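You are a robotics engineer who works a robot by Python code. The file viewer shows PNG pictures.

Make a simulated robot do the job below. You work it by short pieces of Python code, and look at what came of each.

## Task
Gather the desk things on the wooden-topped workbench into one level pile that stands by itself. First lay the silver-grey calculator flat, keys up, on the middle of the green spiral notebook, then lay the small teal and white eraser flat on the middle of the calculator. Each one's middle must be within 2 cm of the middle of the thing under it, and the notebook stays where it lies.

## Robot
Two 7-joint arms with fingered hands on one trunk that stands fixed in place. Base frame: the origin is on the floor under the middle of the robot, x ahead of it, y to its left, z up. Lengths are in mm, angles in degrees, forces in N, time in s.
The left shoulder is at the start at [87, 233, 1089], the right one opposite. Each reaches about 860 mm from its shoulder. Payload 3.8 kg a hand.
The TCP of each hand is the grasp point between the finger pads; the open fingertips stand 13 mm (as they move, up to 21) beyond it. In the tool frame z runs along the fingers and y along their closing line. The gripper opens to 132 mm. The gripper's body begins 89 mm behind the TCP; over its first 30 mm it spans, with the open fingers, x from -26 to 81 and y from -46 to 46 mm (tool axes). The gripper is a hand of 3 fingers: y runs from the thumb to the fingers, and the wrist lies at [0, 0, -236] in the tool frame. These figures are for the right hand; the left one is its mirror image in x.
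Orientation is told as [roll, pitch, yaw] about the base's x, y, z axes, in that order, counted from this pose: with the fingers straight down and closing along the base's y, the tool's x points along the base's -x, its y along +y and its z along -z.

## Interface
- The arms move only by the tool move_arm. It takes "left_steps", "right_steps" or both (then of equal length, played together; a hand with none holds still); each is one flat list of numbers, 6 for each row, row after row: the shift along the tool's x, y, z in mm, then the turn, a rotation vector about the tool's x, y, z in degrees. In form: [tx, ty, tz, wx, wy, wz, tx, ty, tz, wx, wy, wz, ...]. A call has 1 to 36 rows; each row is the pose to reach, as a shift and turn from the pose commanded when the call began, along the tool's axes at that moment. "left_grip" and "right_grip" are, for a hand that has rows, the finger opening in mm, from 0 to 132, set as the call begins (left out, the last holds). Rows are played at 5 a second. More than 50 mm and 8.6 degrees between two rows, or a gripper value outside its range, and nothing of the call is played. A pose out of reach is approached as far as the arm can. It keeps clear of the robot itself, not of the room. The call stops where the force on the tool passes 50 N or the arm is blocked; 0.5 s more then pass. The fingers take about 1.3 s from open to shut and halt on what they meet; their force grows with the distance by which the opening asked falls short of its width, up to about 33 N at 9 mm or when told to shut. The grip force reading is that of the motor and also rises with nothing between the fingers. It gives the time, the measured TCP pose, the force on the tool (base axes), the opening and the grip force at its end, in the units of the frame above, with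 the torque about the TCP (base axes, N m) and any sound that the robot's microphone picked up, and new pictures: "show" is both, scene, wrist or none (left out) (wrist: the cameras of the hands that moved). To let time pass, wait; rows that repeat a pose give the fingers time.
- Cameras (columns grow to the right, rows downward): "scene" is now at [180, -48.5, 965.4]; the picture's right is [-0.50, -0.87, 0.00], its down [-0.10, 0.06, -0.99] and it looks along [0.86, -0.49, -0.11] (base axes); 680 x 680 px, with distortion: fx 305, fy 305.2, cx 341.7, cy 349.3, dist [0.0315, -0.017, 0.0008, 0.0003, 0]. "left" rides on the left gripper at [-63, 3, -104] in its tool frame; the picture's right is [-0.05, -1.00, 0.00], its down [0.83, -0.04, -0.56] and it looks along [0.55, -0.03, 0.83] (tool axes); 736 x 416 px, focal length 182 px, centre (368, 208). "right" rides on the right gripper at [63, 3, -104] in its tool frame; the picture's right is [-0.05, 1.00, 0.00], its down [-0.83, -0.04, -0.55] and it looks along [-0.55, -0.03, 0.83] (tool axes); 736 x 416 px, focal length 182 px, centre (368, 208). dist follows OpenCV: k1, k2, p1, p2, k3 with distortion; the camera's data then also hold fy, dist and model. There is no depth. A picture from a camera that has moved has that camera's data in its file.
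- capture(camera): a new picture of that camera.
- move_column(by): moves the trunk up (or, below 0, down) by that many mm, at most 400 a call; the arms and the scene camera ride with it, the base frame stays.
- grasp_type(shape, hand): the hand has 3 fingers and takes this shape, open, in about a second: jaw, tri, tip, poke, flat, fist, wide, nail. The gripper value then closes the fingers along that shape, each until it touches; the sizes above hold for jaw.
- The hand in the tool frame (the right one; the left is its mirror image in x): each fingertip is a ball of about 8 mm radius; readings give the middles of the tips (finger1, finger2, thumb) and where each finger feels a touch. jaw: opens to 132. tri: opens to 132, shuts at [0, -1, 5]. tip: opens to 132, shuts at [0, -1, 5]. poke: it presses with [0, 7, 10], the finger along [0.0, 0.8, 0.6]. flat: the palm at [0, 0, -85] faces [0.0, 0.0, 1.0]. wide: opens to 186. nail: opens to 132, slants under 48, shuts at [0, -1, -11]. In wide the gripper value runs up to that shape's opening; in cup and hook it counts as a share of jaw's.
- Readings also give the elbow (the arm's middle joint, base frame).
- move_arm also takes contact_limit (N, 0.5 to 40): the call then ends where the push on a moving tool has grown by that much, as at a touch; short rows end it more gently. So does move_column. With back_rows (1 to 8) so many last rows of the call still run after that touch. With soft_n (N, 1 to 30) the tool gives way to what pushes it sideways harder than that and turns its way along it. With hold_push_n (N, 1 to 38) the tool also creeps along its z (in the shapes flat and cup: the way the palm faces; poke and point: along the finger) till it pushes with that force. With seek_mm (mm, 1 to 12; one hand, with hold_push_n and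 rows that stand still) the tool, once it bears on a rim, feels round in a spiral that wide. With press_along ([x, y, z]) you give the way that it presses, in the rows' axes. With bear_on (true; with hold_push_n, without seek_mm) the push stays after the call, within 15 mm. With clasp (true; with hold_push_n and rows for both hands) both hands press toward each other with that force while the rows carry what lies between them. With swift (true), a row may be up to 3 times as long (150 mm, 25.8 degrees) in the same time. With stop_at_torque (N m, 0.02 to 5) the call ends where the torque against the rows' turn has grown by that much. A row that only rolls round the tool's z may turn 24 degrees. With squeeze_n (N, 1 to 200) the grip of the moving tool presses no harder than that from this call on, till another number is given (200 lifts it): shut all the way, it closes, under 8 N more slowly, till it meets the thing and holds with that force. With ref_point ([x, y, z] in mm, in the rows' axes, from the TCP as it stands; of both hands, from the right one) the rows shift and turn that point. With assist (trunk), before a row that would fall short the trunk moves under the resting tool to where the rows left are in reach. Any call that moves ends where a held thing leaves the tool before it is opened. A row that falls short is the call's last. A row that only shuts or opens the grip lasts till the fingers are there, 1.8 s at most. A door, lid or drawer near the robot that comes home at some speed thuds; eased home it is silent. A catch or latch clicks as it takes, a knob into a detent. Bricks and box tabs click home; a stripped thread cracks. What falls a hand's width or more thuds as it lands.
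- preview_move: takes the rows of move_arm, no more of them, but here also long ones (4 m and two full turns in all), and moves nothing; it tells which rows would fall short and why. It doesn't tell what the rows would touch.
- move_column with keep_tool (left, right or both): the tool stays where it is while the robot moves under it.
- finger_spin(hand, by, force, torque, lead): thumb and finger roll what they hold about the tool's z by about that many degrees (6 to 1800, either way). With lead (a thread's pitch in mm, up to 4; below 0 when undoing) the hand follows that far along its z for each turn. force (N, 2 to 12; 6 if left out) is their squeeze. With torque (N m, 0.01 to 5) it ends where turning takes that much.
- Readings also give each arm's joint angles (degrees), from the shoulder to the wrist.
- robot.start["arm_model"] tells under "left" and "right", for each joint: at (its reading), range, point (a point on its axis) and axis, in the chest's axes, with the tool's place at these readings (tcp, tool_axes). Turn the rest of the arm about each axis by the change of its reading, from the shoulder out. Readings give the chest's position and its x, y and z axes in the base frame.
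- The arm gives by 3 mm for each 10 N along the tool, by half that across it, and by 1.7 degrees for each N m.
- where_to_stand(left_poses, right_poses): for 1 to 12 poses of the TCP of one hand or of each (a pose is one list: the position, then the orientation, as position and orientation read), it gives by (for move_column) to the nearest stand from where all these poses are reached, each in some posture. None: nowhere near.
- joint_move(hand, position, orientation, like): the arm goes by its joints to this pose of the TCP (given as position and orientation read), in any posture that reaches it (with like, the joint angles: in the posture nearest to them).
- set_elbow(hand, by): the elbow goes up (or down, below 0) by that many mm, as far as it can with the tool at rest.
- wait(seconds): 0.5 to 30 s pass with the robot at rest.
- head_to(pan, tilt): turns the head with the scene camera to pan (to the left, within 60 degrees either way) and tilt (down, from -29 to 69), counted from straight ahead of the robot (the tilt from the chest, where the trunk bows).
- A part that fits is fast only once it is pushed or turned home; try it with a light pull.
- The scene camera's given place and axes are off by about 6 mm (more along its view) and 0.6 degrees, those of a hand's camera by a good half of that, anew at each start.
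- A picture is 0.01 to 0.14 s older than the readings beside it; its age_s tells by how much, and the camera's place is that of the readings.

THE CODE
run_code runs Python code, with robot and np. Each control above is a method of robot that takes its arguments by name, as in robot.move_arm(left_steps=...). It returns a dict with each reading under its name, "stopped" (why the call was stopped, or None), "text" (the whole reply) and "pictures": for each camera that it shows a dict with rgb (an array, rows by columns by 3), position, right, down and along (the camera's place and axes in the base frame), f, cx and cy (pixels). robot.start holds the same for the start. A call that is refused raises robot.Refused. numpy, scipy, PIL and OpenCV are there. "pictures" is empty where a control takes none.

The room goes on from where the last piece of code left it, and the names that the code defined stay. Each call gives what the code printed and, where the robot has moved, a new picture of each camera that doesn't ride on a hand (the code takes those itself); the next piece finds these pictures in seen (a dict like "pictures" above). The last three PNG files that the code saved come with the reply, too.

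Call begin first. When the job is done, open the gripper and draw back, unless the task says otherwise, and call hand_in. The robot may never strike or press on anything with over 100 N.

Request:
begin()

```text
The code runs in /workdir/runs/start0.
t: 0.0
left_position: [439.7, -7.0, 1064.4]
left_orientation: [0.1, 0.0, 0.1]
left_ft_force: [-0.6, 0.2, 0.1]
left_wrist_torque: [0.0, 0.04, 0.01]
left_width: 132.0
left_gripper_force: 0.1
left_shape: jaw
left_fingertips: [[-12.0, 74.5, 5.2], [12.3, 73.9, 5.5], [0.2, -74.6, 3.8]]
left_joint angles: [135.2, 42.6, -67.1, 91.5, -66.9, 104.0, -6.2]
left_elbow: [378.9, 277.2, 1215.7]
right_position: [300.5, -321.2, 1159.1]
right_orientation: [-0.1, 0.0, 0.0]
right_ft_force: [0.4, 0.2, 0.5]
right_wrist_torque: [0.01, -0.03, -0.02]
right_width: 132.1
right_gripper_force: 0.1
right_shape: jaw
right_fingertips: [[12.1, 74.0, 5.5], [-12.1, 74.0, 5.8], [-0.4, -75.5, 4.3]]
right_joint angles: [53.8, 135.6, 10.1, 109.5, -35.2, 106.3, 126.8]
right_elbow: [67.6, -474.4, 1288.6]
trunk travel left (down, up): [-375.0, 107.0]
chest position: [41.1, -0.1, 1074.1]
chest axes: [[0.8929, 0.0, -0.4503], [0.0, 1.0, 0.0], [0.4503, 0.0, 0.8929]]
head pan, tilt: [-29.7, 6.4]
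at 0 s; pictures: scene
```

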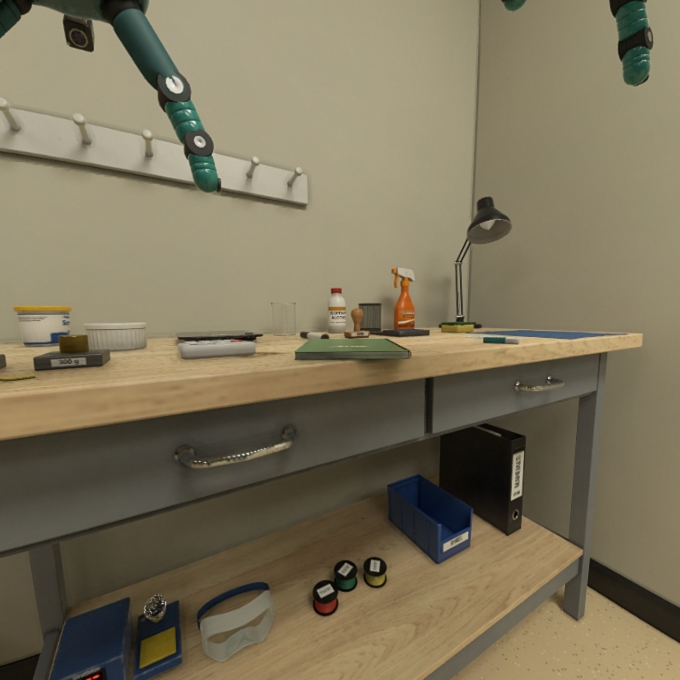

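```python
import numpy as np, json
from PIL import Image
print(robot.start.keys())
print(robot.start['text'] if 'text' in robot.start else '')
print(robot.start['arm_model'])
for c in ['left','right']:
    r=robot.capture(camera=c)
    p=r['pictures'][c]
    print({k:v for k,v in p.items() if k!='rgb'})
    Image.fromarray(p['rgb']).resize((1472,832),Image.LANCZOS).save(f'{c}.png')
print({k:v for k,v in robot.start['pictures']['scene'].items() if k!='rgb'})
```

```text
dict_keys(['stopped', 'text', 't', 'left_position', 'left_orientation', 'left_ft_force', 'left_wrist_torque', 'left_width', 'left_gripper_force', 'left_shape', 'left_fingertips', 'left_joint angles', 'left_elbow', 'right_position', 'right_orientation', 'right_ft_force', 'right_wrist_torque', 'right_width', 'right_gripper_force', 'right_shape', 'right_fingertips', 'right_joint angles', 'right_elbow', 'trunk travel left (down, up)', 'chest position', 'chest axes', 'head pan, tilt', 'pictures', 'arm_model'])
t: 0.0
left_position: [439.7, -7.0, 1064.4]
left_orientation: [0.1, 0.0, 0.1]
left_ft_force: [-0.6, 0.2, 0.1]
left_wrist_torque: [0.0, 0.04, 0.01]
left_width: 132.0
left_gripper_force: 0.1
left_shape: jaw
left_fingertips: [[-12.0, 74.5, 5.2], [12.3, 73.9, 5.5], [0.2, -74.6, 3.8]]
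left_joint angles: [135.2, 42.6, -67.1, 91.5, -66.9, 104.0, -6.2]
left_elbow: [378.9, 277.2, 1215.7]
right_position: [300.5, -321.2, 1159.1]
right_orientation: [-0.1, 0.0, 0.0]
right_ft_force: [0.4, 0.2, 0.5]
right_wrist_torque: [0.01, -0.03, -0.02]
right_width: 132.1
right_gripper_force: 0.1
right_shape: jaw
right_fingertips: [[12.1, 74.0, 5.5], [-12.1, 74.0, 5.8], [-0.4, -75.5, 4.3]]
right_joint angles: [53.8, 135.6, 10.1, 109.5, -35.2, 106.3, 126.8]
right_elbow: [67.6, -474.4, 1288.6]
trunk travel left (down, up): [-375.0, 107.0]
chest position: [41.1, -0.1, 1074.1]
chest axes: [[0.8929, 0.0, -0.4503], [0.0, 1.0, 0.0], [0.4503, 0.0, 0.8929]]
head pan, tilt: [-29.7, 6.4]
{'left': {'at': [135.21, 42.59, -67.14, 91.52, -66.94, 103.97, -6.23], 'range': [[-66.0, 170.0], [-23.0, 147.0], [-147.0, 147.0], [2.0, 144.0], [-164.0, 164.0], [-115.0, 115.0], [-172.0, 172.0]], 'point': [[20.0, 173.9, 0.0], [34.4, 232.6, 33.3], [95.9, 253.9, 104.8], [239.6, 275.3, 280.0], [257.1, 189.2, 327.2], [254.2, -6.0, 380.6], [279.0, -6.0, 331.5]], 'axis': [[0.0, -0.9553, -0.2955], [-0.7097, -0.2082, 0.673], [-0.6364, -0.2204, -0.7392], [0.7714, -0.1784, -0.6109], [0.0141, 0.9645, -0.2638], [0.8875, 0.1094, 0.4475], [-0.4503, 0.0005, 0.8929]], 'slides': [False, False, False, False, False, False, False], 'tcp': [360.7, -6.1, 169.6], 'tool_axes': [[-0.8929, -0.0009, -0.4503], [-0.0006, 1.0, -0.0009], [0.4503, -0.0005, -0.8929]]}, 'right': {'at': [53.83, 135.58, 10.14, 109.53, -35.2, 106.35, 126.85], 'range': [[-66.0, 170.0], [-23.0, 147.0], [-147.0, 147.0], [2.0, 144.0], [-164.0, 164.0], [-115.0, 115.0], [-172.0, 172.0]], 'point': [[20.0, -173.9, 0.0], [36.5, -240.4, 8.0], [-0.7, -313.7, 59.1], [-73.8, -474.6, 202.5], [-26.8, -437.5, 282.3], [86.1, -321.0, 403.3], [110.9, -321.0, 354.2]], 'axis':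 [[0.0, -0.9553, 0.2955], [-0.5902, -0.2385, -0.7712], [-0.3838, -0.7575, 0.5281], [-0.803, 0.5562, 0.2142], [0.5581, 0.5754, 0.5979], [-0.5355, 0.8001, -0.2703], [0.4512, 0.0005, -0.8924]], 'slides': [False, False, False, False, False, False, False], 'tcp': [192.7, -320.9, 192.4], 'tool_axes': [[-0.8924, -0.0002, -0.4512], [-0.0004, 1.0, 0.0004], [0.4512, 0.0005, -0.8924]]}}
{'position': array([ 502.5,   -2.4, 1168.3]), 'right': array([ 0.0511, -0.9987,  0.001 ]), 'down': array([-0.8307, -0.042 ,  0.5551]), 'along': array([-0.5543, -0.0292, -0.8318]), 'f': 182.5, 'cx': 368.0, 'cy': 208.0, 'age_s': 0.031}
{'position': array([ 236.6, -318.6, 1262.4]), 'right': array([5.290e-02, 9.986e-01, 2.000e-04]), 'down': array([ 0.8296, -0.0441,  0.5567]), 'along': array([ 0.5558, -0.0293, -0.8308]), 'f': 182.5, 'cx': 368.0, 'cy': 208.0, 'age_s': 0.031}
{'position': array([180. , -48.5, 965.4]), 'right': array([-0.4951, -0.8688,  0.    ]), 'down': array([-0.0966,  0.055 , -0.9938]), 'along': array([ 0.8634, -0.492 , -0.1112]), 'f': 305.0, 'cx': 341.7, 'cy': 349.3, 'fy': 305.2, 'dist': array([ 0.0315, -0.017 ,  0.0008,  0.0003,  0.    ]), 'model': 'radial', 'age_s': 0.025}
at 0 s; pictures: left.png, right.png
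```

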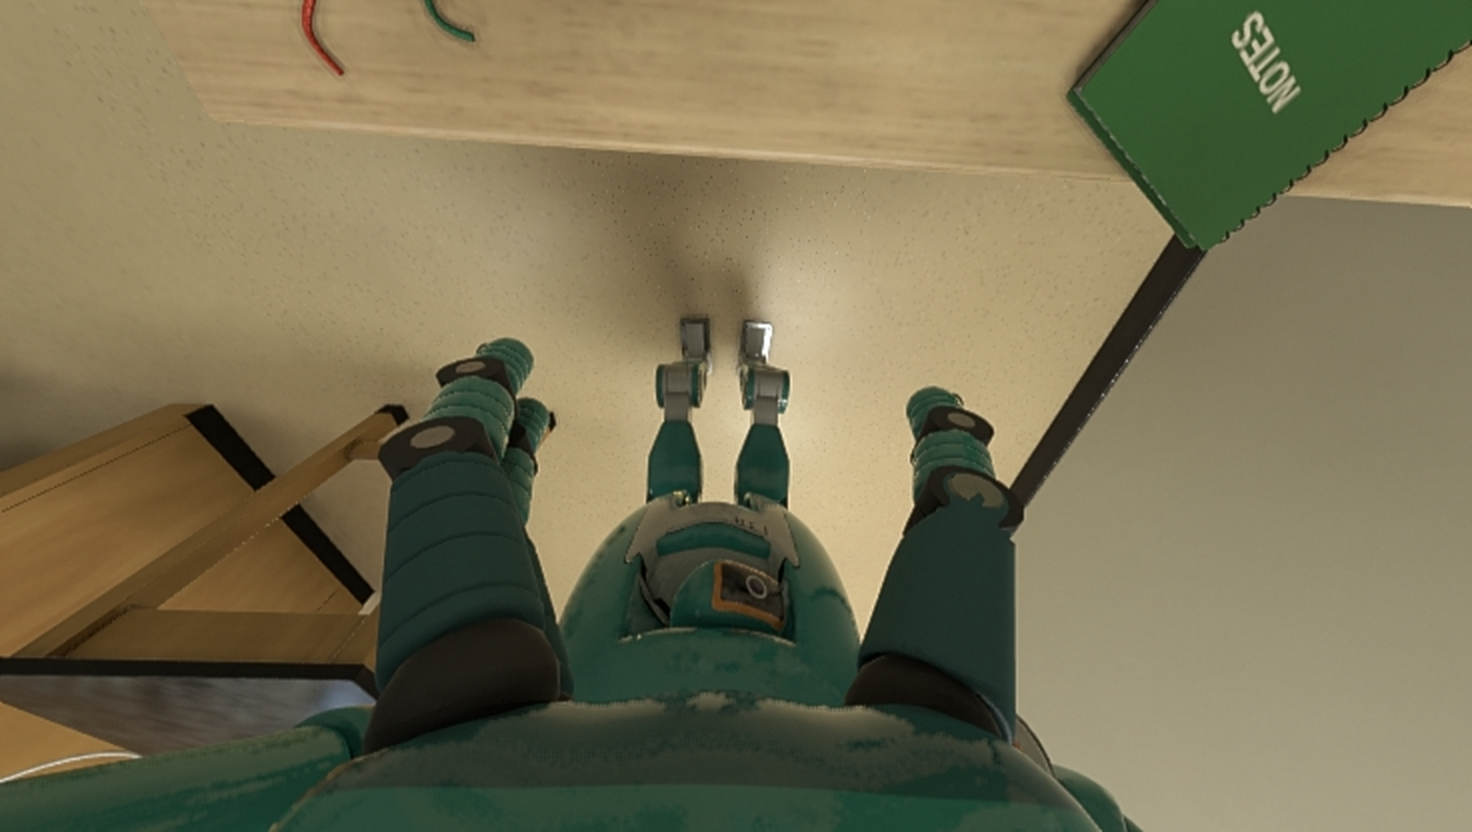

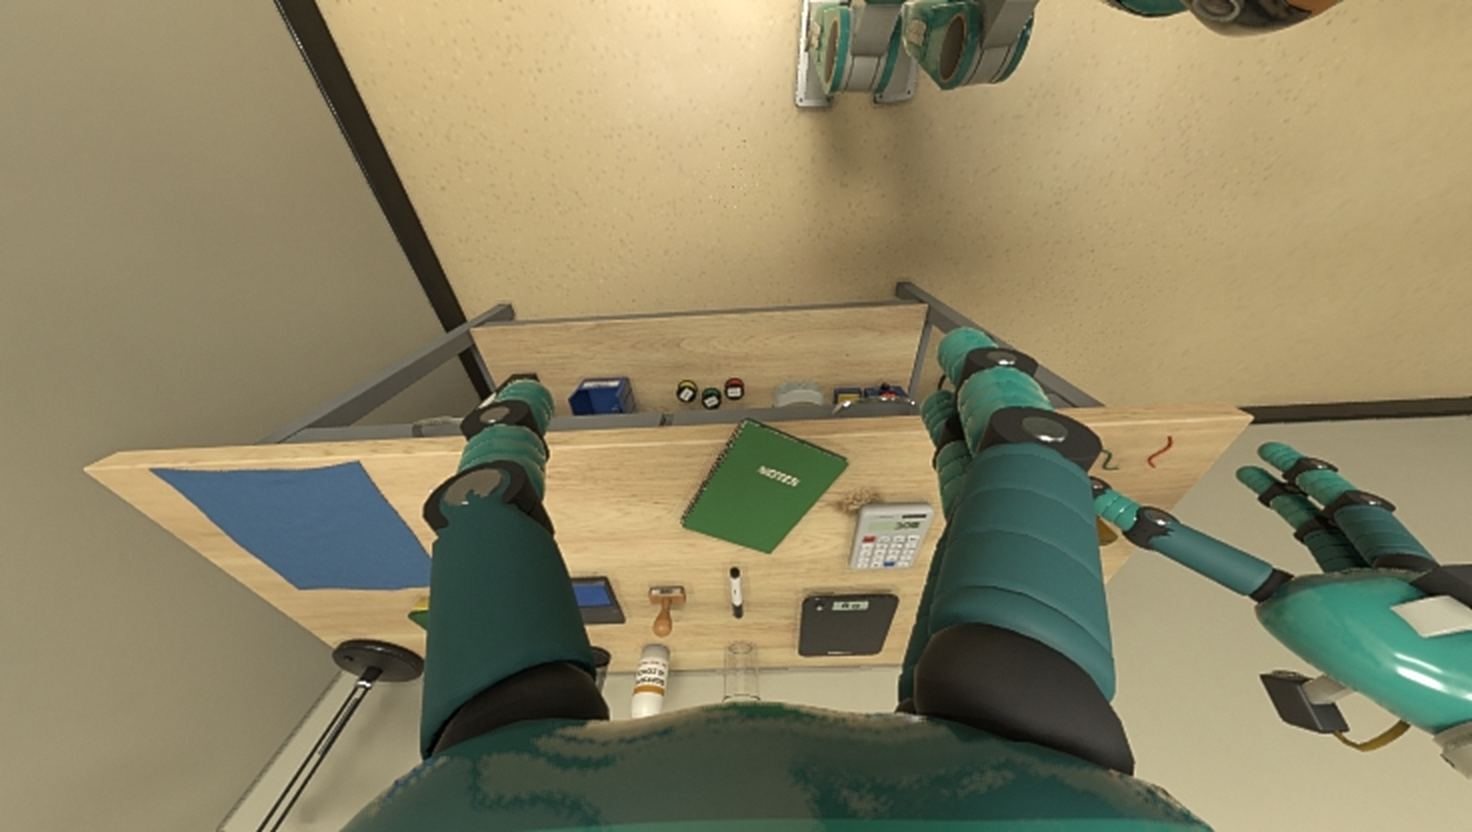

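```python
import cv2
from scipy.spatial.transform import Rotation as Rot
R0=np.diag([-1.,1,-1])
def ori2R(o): return Rot.from_euler('xyz',o,degrees=True).as_matrix()@R0
def R2ori(R): return Rot.from_matrix(R@R0.T).as_euler('xyz',degrees=True)
def ray(p,u,v):
    if 'dist' in p:
        K=np.array([[p['f'],0,p['cx']],[0,p.get('fy',p['f']),p['cy']],[0,0,1]])
        x,y=cv2.undistortPoints(np.array([[[u,v]]],float),K,np.array(p['dist']))[0,0]
    else:
        x,y=(u-p['cx'])/p['f'],(v-p['cy'])/p['f']
    d=np.array(p['along'])+x*np.array(p['right'])+y*np.array(p['down'])
    return np.array(p['position'],float),d/np.linalg.norm(d)
def onz(p,u,v,z):
    o,d=ray(p,u,v); return o+d*(z-o[2])/d[2]
def proj(p,P):
    P=np.atleast_2d(P)-np.array(p['position'])
    X=np.stack([P@p['right'],P@p['down'],P@p['along']],1)
    K=np.array([[p['f'],0,p['cx']],[0,p.get('fy',p['f']),p['cy']],[0,0,1]],float)
    d=np.array(p['dist']) if 'dist' in p else np.zeros(5)
    return cv2.projectPoints(X.astype(float),np.zeros(3),np.zeros(3),K,d)[0][:,0]
def tri(obs):
    A=np.zeros((3,3));b=np.zeros(3);rs=[]
    for p,u,v in obs:
        o,d=ray(p,u,v);M=np.eye(3)-np.outer(d,d);A+=M;b+=M@o;rs.append((o,M))
    X=np.linalg.solve(A,b)
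    return X,[round(float(np.linalg.norm(M@(X-o))),1) for o,M in rs]
def cap(c): return robot.capture(camera=c)['pictures'][c]
def crop(p,box,s,name):
    im=Image.fromarray(p['rgb']).crop(box); im.resize((im.width*s,im.height*s),Image.BICUBIC).save(name)
L0=cap('left');R0p=cap('right');S0=robot.start['pictures']['scene']
print(tri([(L0,534,47.5),(R0p,423.5,231),(S0,295,352)]))
print(tri([(L0,600,125),(R0p,374,210),(S0,410,351)]))
for z in (900,910,920):
    print(z,[onz(R0p,u/2,v/2,z).round() for u,v in [(748,420),(847,462),(771,552),(682,524),(892,535)]])
crop(S0,(0,260,680,420),2,'s.png')
```

```text
(array([ 548.18105108, -188.21915342,  911.9369255 ]), [9.0, 6.3, 6.5])
(array([ 475.12832835, -314.5133289 ,  914.2180547 ]), [7.7, 2.9, 6.1])
900 [array([ 486., -317.,  900.]), array([ 559., -191.,  900.]), array([ 742., -290.,  900.]), array([ 668., -422.,  900.]), array([ 710., -105.,  900.])]
910 [array([ 479., -317.,  910.]), array([ 550., -194.,  910.]), array([ 728., -290.,  910.]), array([ 656., -419.,  910.]), array([ 697., -111.,  910.])]
920 [array([ 472., -317.,  920.]), array([ 541., -198.,  920.]), array([ 714., -291.,  920.]), array([ 644., -416.,  920.]), array([ 684., -117.,  920.])]
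at 0 s; pictures: s.png
```

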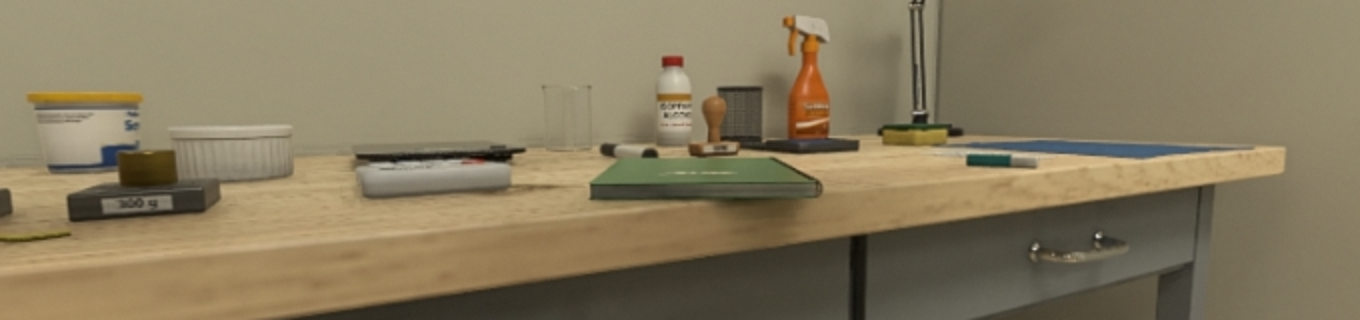

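```python
state=dict(robot.start)
def upd(r):
    for k,v in r.items():
        if k not in('pictures','text'): state[k]=v
    return r
def pose(h): return np.array(state[h+'_position'],float),ori2R(state[h+'_orientation'])
def rows_to(h,P,R=None,step=30,astep=6,hold=0):
    p0,Rc=pose(h)
    if R is None: R=Rc
    t=Rc.T@(np.array(P,float)-p0); w=Rot.from_matrix(Rc.T@R).as_rotvec(degrees=True)
    n=int(max(1,np.ceil(np.linalg.norm(t)/step),np.ceil(np.linalg.norm(w)/astep)))
    rows=[np.r_[t*k/n,w*k/n] for k in range(1,n+1)]+[np.r_[t,w]]*hold
    return [float(x) for x in np.concatenate(rows)]
def brief(r,h):
    print('t',r.get('t'),'stop',r['stopped'],'|',h,r.get(h+'_position'),r.get(h+'_orientation'),'F',r.get(h+'_ft_force'),'T',r.get(h+'_wrist_torque'),'w',r.get(h+'_width'),'gf',r.get(h+'_gripper_force'))
    for k in r:
        if 'sound' in k or 'touch' in k: print('  ',k,r[k])
def goto(h,P,ori=None,step=30,astep=6,hold=0,grip=None,**kw):
    R=None if ori is None else (ori2R(ori) if np.ndim(ori)==1 else ori)
    a={h+'_steps':rows_to(h,P,R,step,astep,hold)}
    if grip is not None: a[h+'_grip']=grip
    r=upd(robot.move_arm(**a,**kw)); brief(r,h); return r
def prev(h,P,ori=None):
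    R=None if ori is None else ori2R(ori)
    print(robot.preview_move(**{h+'_steps':rows_to(h,P,R,40,8)})['text'])
def save(p,name,s=2): Image.fromarray(p['rgb']).resize((p['rgb'].shape[1]*s,p['rgb'].shape[0]*s),Image.BICUBIC).save(name)
prev('left',[400,200,1120])
prev('right',[520,-330,1120],[0,0,0])
print(robot.where_to_stand(right_poses=[[690,-110,910,0,0,0],[690,-110,1050,0,0,0],[600,-300,920,0,0,0],[550,-620,905,0,0,0]])['text'])
```

```text
every row is in reach
left fingertips at the last pose, as now bent (base frame): [[412.0, 275.0, 1113.0], [388.0, 275.0, 1113.0], [400.0, 126.0, 1114.0]]
every row is in reach
right fingertips at the last pose, as now bent (base frame): [[507.0, -256.0, 1116.0], [531.0, -256.0, 1116.0], [519.0, -405.0, 1116.0]]
by: None
at 0 s; pictures: scene
```

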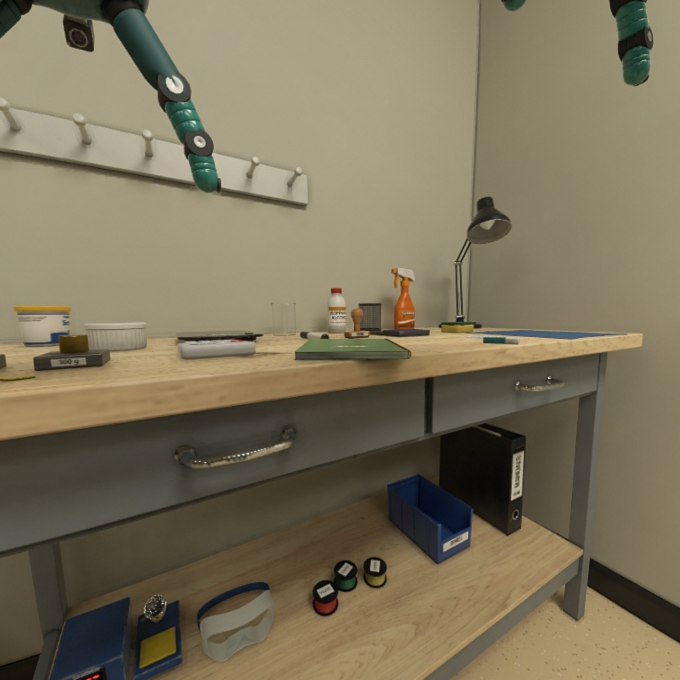

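```python
goto('left',[400,200,1120])
r=goto('right',[520,-330,1120],[0,0,0],show='wrist')
R1=r['pictures']['right']; save(R1,'r.png')
print(r['text'])
for P in [[690,-110,910],[690,-110,1000],[660,-110,910],[600,-300,920],[600,-300,1000],[550,-620,905]]:
    for h in ['right','left']:
        print(P,h,[robot.where_to_stand(**{h+'_poses':[P+[0,0,y]]})['text'] for y in (0,90,180,-90)])
```

```text
t 2.1 stop None | left [399.2, 200.5, 1117.8] [0.0, 0.0, 0.0] F [0.2, 1.1, -0.4] T [-0.01, -0.01, 0.01] w 132.0 gf 0.1
t 4.2 stop None | right [521.8, -328.1, 1121.1] [0.0, 0.0, 0.2] F [-0.3, -0.3, -0.6] T [0.03, 0.02, 0.01] w 132.1 gf 0.1
t: 4.2
left_position: [399.4, 200.1, 1117.8]
left_orientation: [0.1, 0.0, 0.1]
left_ft_force: [-0.2, 0.1, -0.8]
left_wrist_torque: [0.02, -0.01, 0.03]
left_width: 132.0
left_gripper_force: 0.1
left_shape: jaw
left_fingertips: [[-12.0, 74.5, 5.2], [12.3, 73.9, 5.5], [0.2, -74.6, 3.8]]
left_joint angles: [138.1, 78.0, -66.6, 108.4, -55.1, 111.0, -20.1]
left_elbow: [284.4, 447.8, 1233.5]
right_position: [521.8, -328.1, 1121.1]
right_orientation: [0.0, 0.0, 0.2]
right_ft_force: [-0.3, -0.3, -0.6]
right_wrist_torque: [0.03, 0.02, 0.01]
right_width: 132.1
right_gripper_force: 0.1
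right_shape: jaw
right_fingertips: [[12.1, 74.0, 5.5], [-12.1, 74.0, 5.8], [-0.4, -75.5, 4.3]]
right_joint angles: [-13.9, 147.3, 51.8, 64.3, -49.0, 101.6, 108.7]
right_elbow: [240.3, -398.1, 1277.3]
right joints allow a turn about the tool's z of: [60.0, -290.0]
trunk travel left (down, up): [-375.0, 107.0]
chest position: [41.2, -0.3, 1074.9]
chest axes: [[0.8926, 0.0, -0.4508], [0.0, 1.0, 0.0], [0.4508, 0.0, 0.8926]]
head pan, tilt: [-29.7, 6.4]
[690, -110, 910] right ['by: None', 'by: None', 'by: None', 'by: None']
[690, -110, 910] left ['by: None', 'by: None', 'by: None', 'by: None']
[690, -110, 1000] right ['by: None', 'by: None', 'by: None', 'by: None']
[690, -110, 1000] left ['by: None', 'by: None', 'by: None', 'by: None']
[660, -110, 910] right ['by: None', 'by: None', 'by: None', 'by: None']
[660, -110, 910] left ['by: None', 'by: None', 'by: None', 'by: None']
[600, -300, 920] right ['by: 0.0', 'by: 0.0', 'by: 0.0', 'by: 0.0']
[600, -300, 920] left ['by: None', 'by: None', 'by: None', 'by: None']
[600, -300, 1000] right ['by: 0.0', 'by: 0.0', 'by: 0.0', 'by: 0.0']
[600, -300, 1000] left ['by: None', 'by: None', 'by: None', 'by: None']
[550, -620, 905] right ['by: None', 'by: None', 'by: None', 'by: None']
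[550, -620, 905] left ['by: None', 'by: None', 'by: None', 'by: None']
at 4 s; pictures: scene, r.png
```

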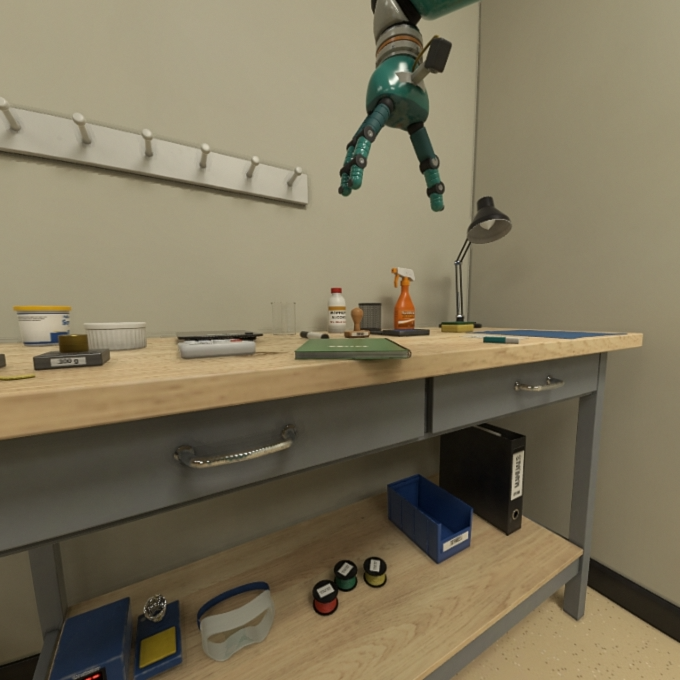

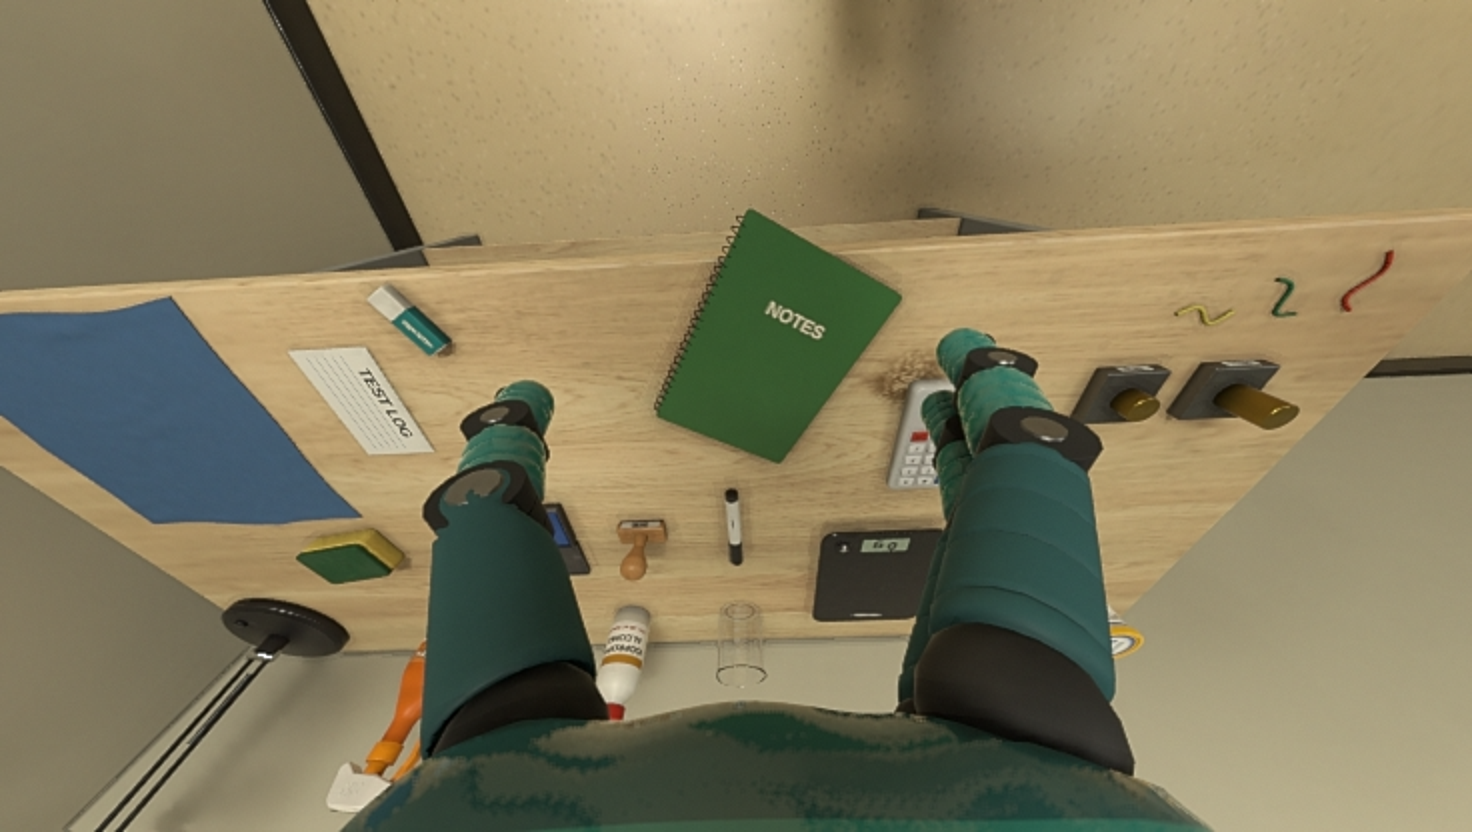

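```python
a=[(748,420),(847,462),(771,552),(682,524)]; b=[(750,209),(902,297),(779,462),(657,413)]
for (u,v),(u2,v2) in zip(a,b): print(tri([(R0p,u/2,v/2),(R1,u2/2,v2/2)]))
print('eraser',[onz(R1,u/2,v/2,910).round() for u,v in [(367,299),(383,285),(451,343),(431,356)]])
print('calc',[onz(R0p,u/2,v/2,915).round() for u,v in [(861,507),(935,505),(916,568),(850,570)]])
for P in [[690,-110,910],[690,-110,980],[550,-620,905],[550,-620,980]]:
    for h in ['right','left']:
        print(P,h,[robot.where_to_stand(**{h+'_poses':[P+[0,p,0]]})['text'] for p in (-5,-10,-15,-20,-30,-40)])
crop(R0p,(400,230,490,310),10,'c.png')
crop(R1,(165,125,255,195),10,'e.png')
```

```text
(array([ 484.08133936, -316.71206114,  902.26113855]), [0.6, 0.6])
(array([ 556.63742088, -189.13416507,  904.07682059]), [2.7, 2.7])
(array([ 746.2186985 , -289.36677361,  897.23830449]), [0.1, 0.1])
(array([ 669.71708324, -421.67030027,  898.58057473]), [0.7, 0.7])
eraser [array([ 534., -645.,  910.]), array([ 524., -625.,  910.]), array([ 577., -593.,  910.]), array([ 588., -618.,  910.])]
calc [array([ 629., -167.,  915.]), array([630., -66., 915.]), array([775., -61., 915.]), array([ 774., -165.,  915.])]
[690, -110, 910] right ['by: None', 'by: None', 'by: None', 'by: 0.0', 'by: 0.0', 'by: 0.0']
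[690, -110, 910] left ['by: None', 'by: None', 'by: None', 'by: None', 'by: None', 'by: -100.0']
[690, -110, 980] right ['by: None', 'by: None', 'by: None', 'by: 0.0', 'by: 0.0', 'by: 0.0']
[690, -110, 980] left ['by: None', 'by: None', 'by: None', 'by: None', 'by: None', 'by: 0.0']
[550, -620, 905] right ['by: None', 'by: None', 'by: 0.0', 'by: 0.0', 'by: 0.0', 'by: 0.0']
[550, -620, 905] left ['by: None', 'by: None', 'by: None', 'by: None', 'by: None', 'by: None']
[550, -620, 980] right ['by: None', 'by: None', 'by: None', 'by: 0.0', 'by: 0.0', 'by: 0.0']
[550, -620, 980] left ['by: None', 'by: None', 'by: None', 'by: None', 'by: None', 'by: None']
at 4 s; pictures: scene, c.png, e.png
```

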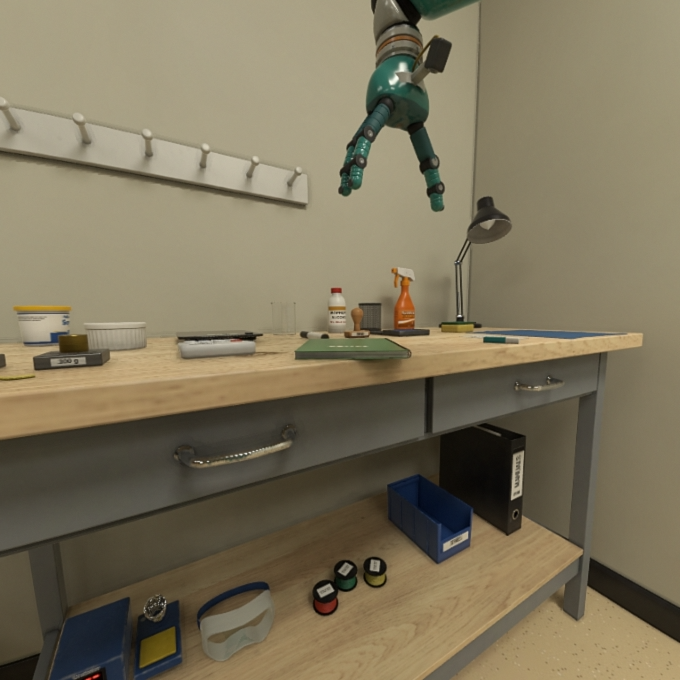

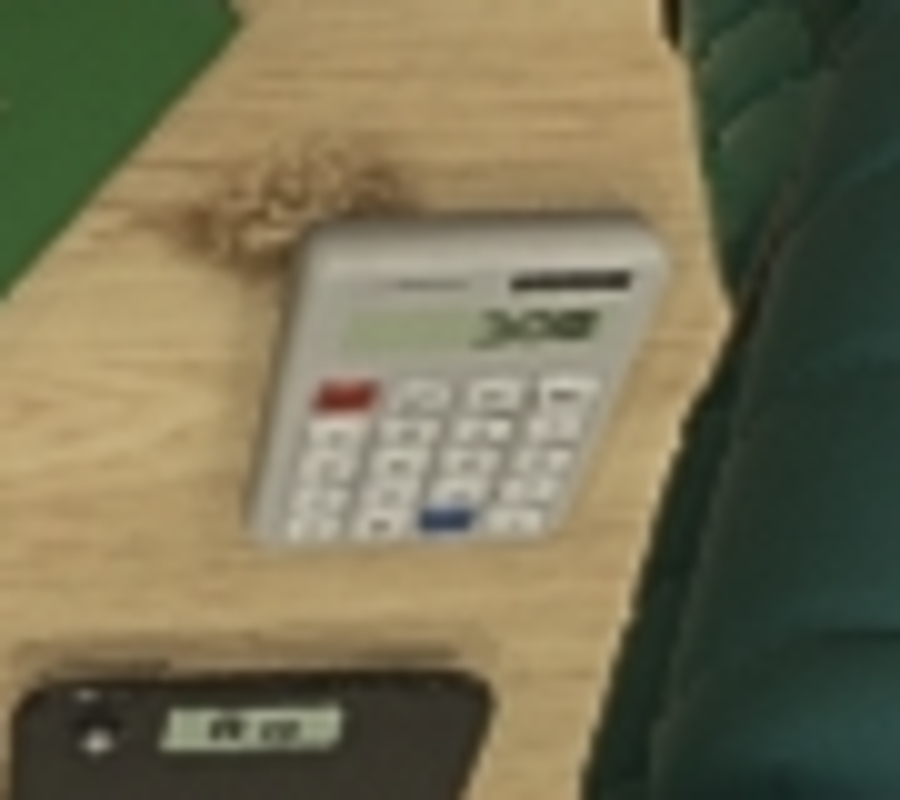

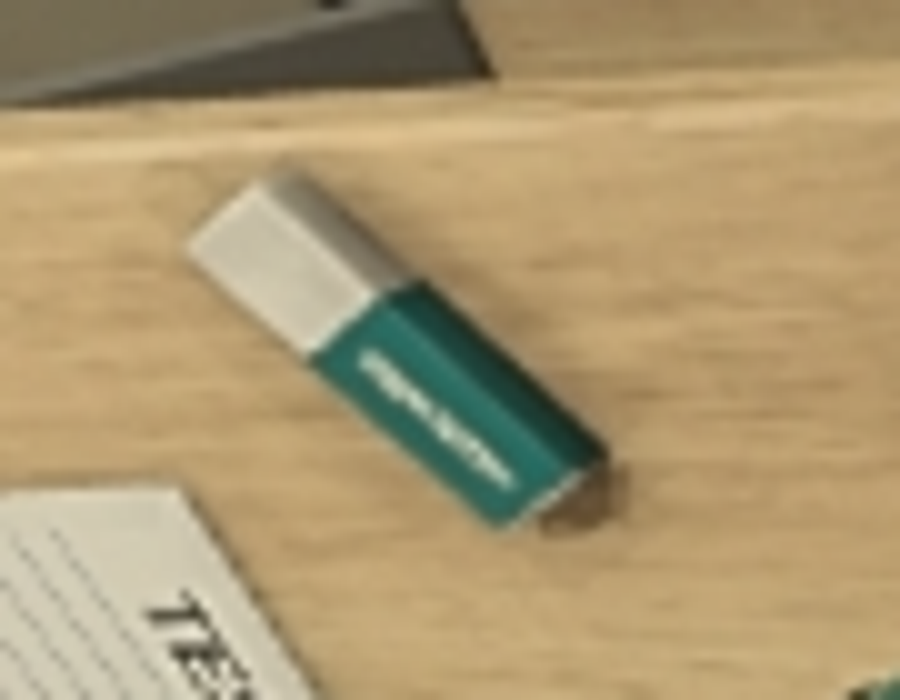

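```python
import time
def Rl(yaw,lean,az=0):
    # fingers lean by 'lean' toward azimuth az; yaw about tool first
    ax=np.array([np.sin(np.radians(az)),-np.cos(np.radians(az)),0])
    return Rot.from_rotvec(ax*lean,degrees=True).as_matrix()@ori2R([0,0,yaw])
print(Rl(0,20)[:,2],R2ori(Rl(180,20)))
t0=time.time()
for x in (600,620,640,660,680,700):
    print(x,[robot.where_to_stand(right_poses=[[x,-115,905]+list(map(float,R2ori(Rl(0,l))))])['text'] for l in (0,5,10,15,20)])
print(time.time()-t0)
prev('right',[700,-115,905],[0,-15,0])
prev('right',[700,-115,905],[0,-10,0])
prev('right',[700,-115,905],[0,0,0])
```

```text
[ 0.34202014  0.         -0.93969262] [  0.  20. 180.]
600 ['by: 0.0', 'by: 0.0', 'by: 0.0', 'by: 0.0', 'by: 0.0']
620 ['by: 0.0', 'by: 0.0', 'by: 0.0', 'by: 0.0', 'by: 0.0']
640 ['by: None', 'by: 0.0', 'by: 0.0', 'by: 0.0', 'by: 0.0']
660 ['by: None', 'by: None', 'by: 0.0', 'by: 0.0', 'by: 0.0']
680 ['by: None', 'by: None', 'by: None', 'by: 0.0', 'by: 0.0']
700 ['by: None', 'by: None', 'by: None', 'by: None', 'by: 0.0']
4.303873777389526
right hand would fall short: row 2, 3, 4, 5, 6, 7, 8, 9 (row 2: joint 2 at its end (1 is at the shoulder); short by 11.0 mm and 0.0 degrees; another posture of the arm reaches the last pose; with assist the robot looks for a place from which the rows are in reach)
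right fingertips at the last pose, as now bent (base frame): [[688.0, -43.0, 897.0], [712.0, -43.0, 903.0], [699.0, -192.0, 901.0]]
right hand would fall short: row 2, 3, 4, 5, 6, 7, 8, 9 (row 2: joint 2 at its end (1 is at the shoulder); short by 21.0 mm and 1.0 degrees; another posture of the arm reaches the last pose; with assist the robot looks for a place from which the rows are in reach)
right fingertips at the last pose, as now bent (base frame): [[688.0, -43.0, 898.0], [711.0, -43.0, 902.0], [699.0, -192.0, 901.0]]
right hand would fall short: row 2, 3, 4, 5, 6, 7, 8, 9 (row 2: joint 2 at its end (1 is at the shoulder); short by 34.0 mm and 0.0 degrees; another posture of the arm reaches the last pose; with assist the robot looks for a place from which the rows are in reach)
right fingertips at the last pose, as now bent (base frame): [[687.0, -43.0, 900.0], [711.0, -43.0, 900.0], [698.0, -192.0, 901.0]]
at 4 s; pictures: scene
```

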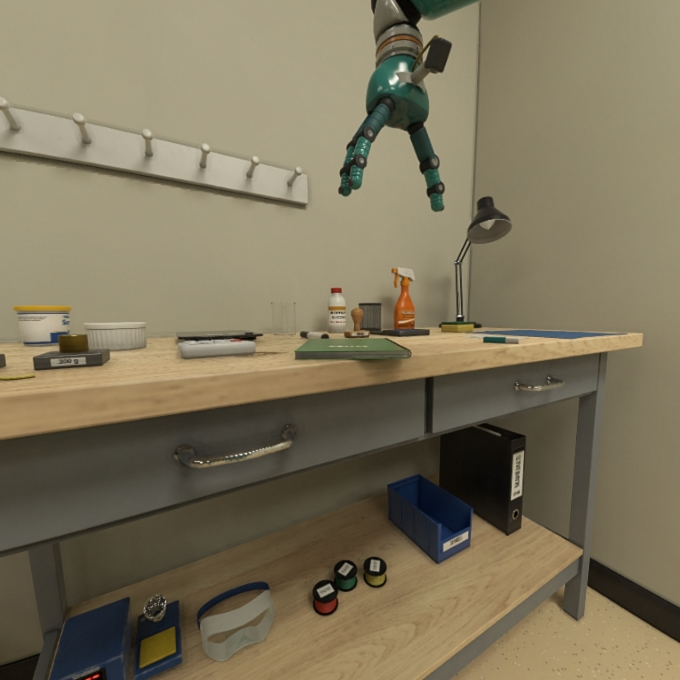

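```python
from scipy.optimize import least_squares
AM=robot.start['arm_model']
def fk(h,q,full=False):
    m=AM[h]; R=np.eye(3); t=np.zeros(3); pts=[]
    for i in range(7):
        a=np.array(m['axis'][i]); a/=np.linalg.norm(a); p=np.array(m['point'][i])
        pts.append(R@p+t)
        Ri=Rot.from_rotvec(a*np.radians(q[i]-m['at'][i])).as_matrix()
        t=R@(p-Ri@p)+t; R=R@Ri
    C=np.array(state['chest axes']).T; c=np.array(state['chest position'])
    P=C@(R@np.array(m['tcp'])+t)+c; Rt=C@R@np.array(m['tool_axes']).T
    if full: return P,Rt,[C@x+c for x in pts]
    return P,Rt
P,Rt,pts=fk('right',state['right_joint angles'],True); print(P,R2ori(Rt),np.round(pts))
def ik(h,P,R,q0,margin=2):
    rg=np.array(AM[h]['range']); lo=rg[:,0]+margin; hi=rg[:,1]-margin
    q0=np.clip(q0,lo+1e-3,hi-1e-3)
    def f(q):
        p,r=fk(h,q); return np.r_[p-P,4*Rot.from_matrix(r@R.T).as_rotvec(degrees=True),0.01*(q-q0)]
    s=least_squares(f,q0,bounds=(lo,hi),max_nfev=60)
    return s.x,np.linalg.norm(s.fun[:6])
rng=np.random.default_rng(0)
rg=np.array(AM['right']['range'])
for lean in (0,10):
  for k in range(8):
    q,e=ik('right',np.array([700,-115,905.]),Rl(0,lean),rng.uniform(rg[:,0],rg[:,1]))
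    print(lean,q.round(),round(e,1),fk('right',q,True)[2][3].round())
```

```text
[ 521.66404293 -329.46914432 1122.27443065] [0.02274396 0.08877585 0.06366675] [[  59. -174. 1066.]
 [  55. -243. 1069.]
 [ 104. -296. 1133.]
 [ 242. -401. 1280.]
 [ 334. -393. 1318.]
 [ 522. -330. 1359.]
 [ 522. -330. 1304.]]
0 [ 128.   19. -143.   11.  -21.   89.  103.] 2.3 [ 404. -172. 1114.]
0 [ 128.   12.  144.   11. -128.  -91.  -84.] 2.2 [ 404. -172. 1115.]
0 [126.  11. 111.  11. -96. -94. -85.] 2.2 [ 404. -172. 1115.]
0 [-59. 145.  90.  88. -79.  58. 135.] 152.8 [ 297. -433. 1156.]
0 [ 121.   20.  -51.   11. -113.   97.  106.] 2.3 [ 404. -172. 1114.]
0 [ 153.   39. -145.   98.  -94.   26. -170.] 150.4 [ 353. -255. 1274.]
0 [ 153.   39. -145.   98.  -94.   26. -170.] 150.4 [ 353. -255. 1274.]
0 [ 153.   39. -145.   98.  -94.   26. -170.] 150.4 [ 353. -255. 1274.]
10 [ 116.   28. -145.    4. -162.  -84.  -98.] 153.4 [ 411. -243. 1064.]
10 [ 105.   29.  -36.   50.   52. -102.  -58.] 0.0 [ 409. -253. 1047.]
10 [-60. 145.  90.  91.  93. -54. -41.] 132.7 [ 298. -433. 1154.]
10 [127.  39. -97.  51. -74.  77. 127.] 0.1 [ 403. -268. 1153.]
10 [-60. 145.  90.  91. -87.  54. 139.] 132.8 [ 298. -433. 1154.]
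10 [ 125.    7.  145.    4.  162. -113.  170.] 529.0 [ 400. -147. 1093.]
10 [121.  -9.  83.  51. 110.  95.  77.] 0.1 [ 370.  -75. 1073.]
10 [ 130.   -9.  105.   51.  -88.  -86. -105.] 0.1 [ 365.  -68. 1110.]
at 4 s; pictures: none, as the robot has not moved
```

```python
q0=np.array([127,45,-80,70,-74,90,-53.])
for name,P,R in [('view',[560,-200,1100],Rl(180,20)),('view2',[660,-115,1050],Rl(180,25)),('pre',[700,-115,960],Rl(180,8)),('pick',[700,-115,905],Rl(180,8)),('pick6',[700,-115,905],Rl(180,5)),('place',[613,-303,915],Rl(180,8).copy()),('place2',[613,-303,915],Rot.from_euler('z',-29,degrees=True).as_matrix()@Rl(180,8)),('er',[556,-620,900],Rl(210,0)),('er',[556,-620,900],Rl(210,5,-40))]:
    q,e=ik('right',np.array(P,float),R,q0); print(name,q.round(),round(e,1),fk('right',q,True)[2][3].round())
```

```text
view [137.  73. -76.  96. -80.  95. -35.] 0.0 [ 308. -426. 1226.]
view2 [134.  54. -82.  78. -90.  84. -36.] 0.0 [ 369. -338. 1209.]
pre [127.  36. -85.  41. -80.  89. -57.] 0.0 [ 403. -251. 1158.]
pick [122.  37. -86.  46. -82.  84. -55.] 0.0 [ 407. -262. 1132.]
pick6 [123.  33. -86.  38. -80.  87. -59.] 0.0 [ 409. -242. 1128.]
place [118.  74. -85.  84. -82.  82. -55.] 0.0 [ 320. -450. 1152.]
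place2 [120.  72. -87.  83. -83.  84. -24.] 0.0 [ 327. -440. 1156.]
er [ 107.   81.  -84.   36.  -76.   91. -141.] 0.0 [ 289. -485. 1124.]
er [ 107.   88.  -86.   49.  -77.   84. -134.] 0.0 [ 259. -505. 1135.]
at 4 s; pictures: none, as the robot has not moved
```

```python
try:
    r=upd(robot.joint_move(hand='right',position=[520,-260,1140],orientation=[float(x) for x in R2ori(Rl(180,20))],like=[137,78,-72,100,-76,98,-35]))
    print(r['text'])
    R2=cap('right'); save(R2,'r.png')
except robot.Refused as e: print('refused',e)
```

```text
t: 10.0
left_position: [399.6, 197.9, 1117.1]
left_orientation: [0.1, 0.0, 0.0]
left_ft_force: [-0.1, 1.0, 0.0]
left_wrist_torque: [0.0, 0.0, 0.02]
left_width: 132.0
left_gripper_force: 0.0
left_shape: jaw
left_fingertips: [[-12.0, 74.5, 5.2], [12.3, 73.9, 5.5], [0.2, -74.6, 3.8]]
left_joint angles: [139.3, 78.2, -67.9, 108.3, -54.8, 110.6, -20.4]
left_elbow: [280.0, 451.7, 1230.0]
right_position: [519.9, -260.3, 1139.7]
right_orientation: [-0.1, 19.9, 180.0]
right_ft_force: [-0.4, 0.3, -0.2]
right_wrist_torque: [0.04, 0.0, 0.0]
right_width: 132.1
right_gripper_force: 0.0
right_shape: jaw
right_fingertips: [[12.1, 74.0, 5.5], [-12.1, 74.0, 5.8], [-0.4, -75.5, 4.3]]
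right_joint angles: [136.0, 81.9, -67.5, 99.0, -77.6, 103.4, -39.8]
right_elbow: [273.6, -463.6, 1219.6]
trunk travel left (down, up): [-375.0, 107.0]
chest position: [40.8, 0.8, 1073.1]
chest axes: [[0.892, 0.0, -0.452], [0.0, 1.0, 0.0], [0.452, 0.0, 0.892]]
head pan, tilt: [-29.7, 6.4]
at 10 s; pictures: scene, r.png
```

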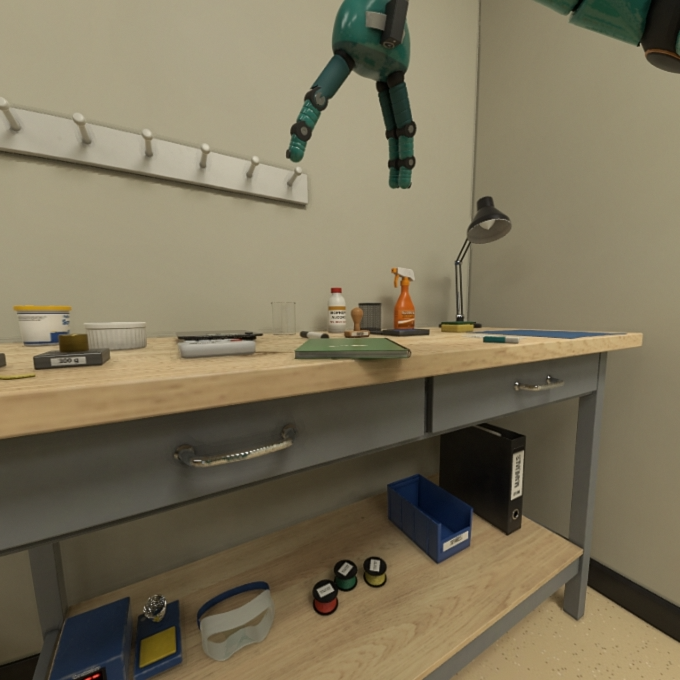

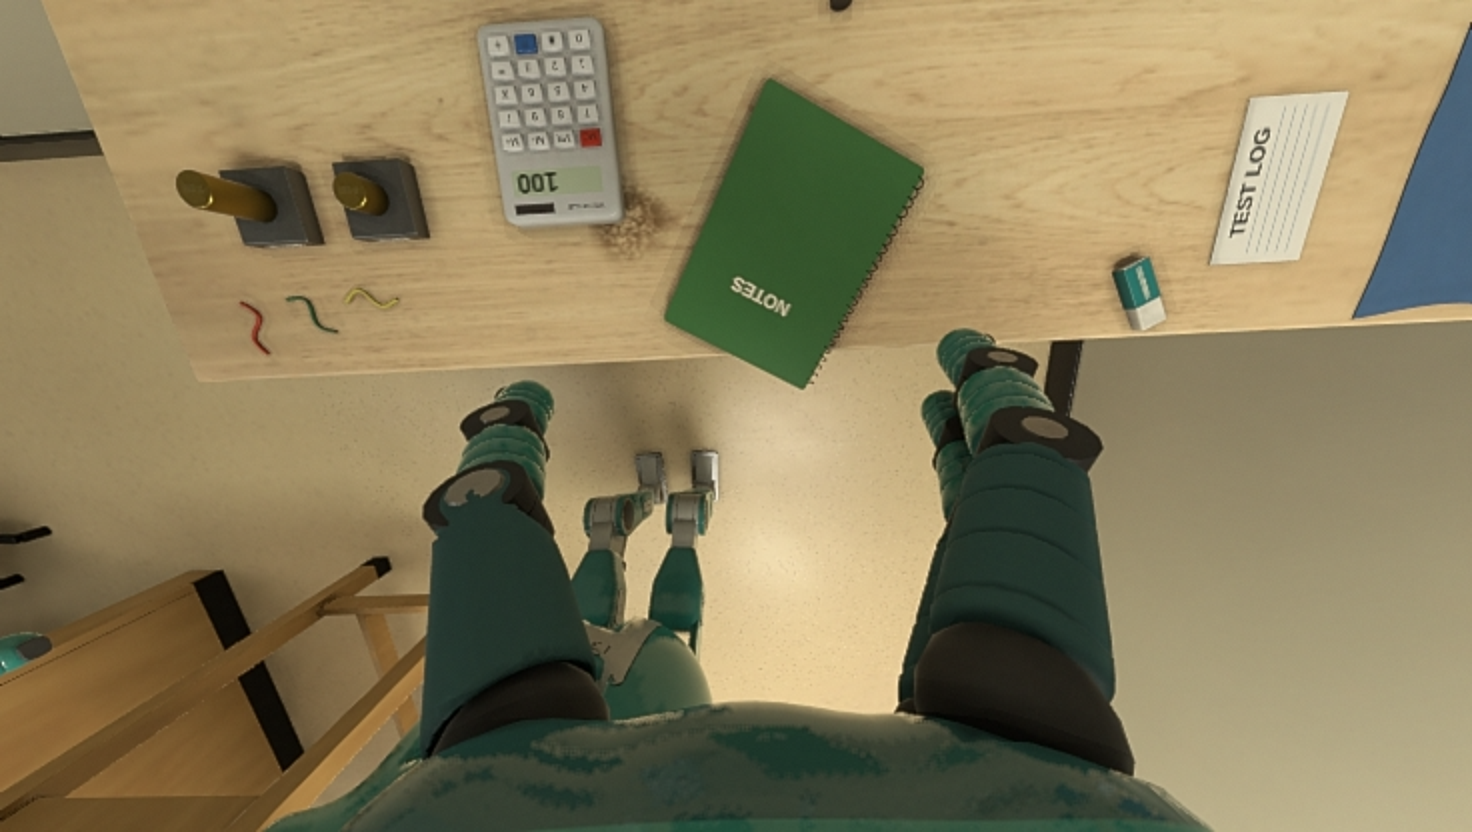

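```python
r=goto('right',[630,-300,1010],Rl(180,22),hold=2); R3=cap('right'); save(R3,'r3.png')
r=goto('right',[700,-120,1000],Rl(180,22),hold=2); R4=cap('right'); save(R4,'r4.png')
print(state['right_joint angles'])
```

```text
t 11.8 stop None | right [631.7, -299.9, 1007.8] [0.3, 21.9, -179.6] F [0.2, -0.9, 0.2] T [0.03, 0.0, -0.02] w 132.1 gf 0.0
t 13.7 stop None | right [699.1, -120.1, 1003.1] [-0.1, 22.0, 179.6] F [-0.3, 0.8, -0.4] T [0.01, -0.01, -0.01] w 132.1 gf 0.0
[125.2, 47.6, -76.4, 65.7, -94.5, 84.0, -43.2]
at 14 s; pictures: scene, r3.png, r4.png
```

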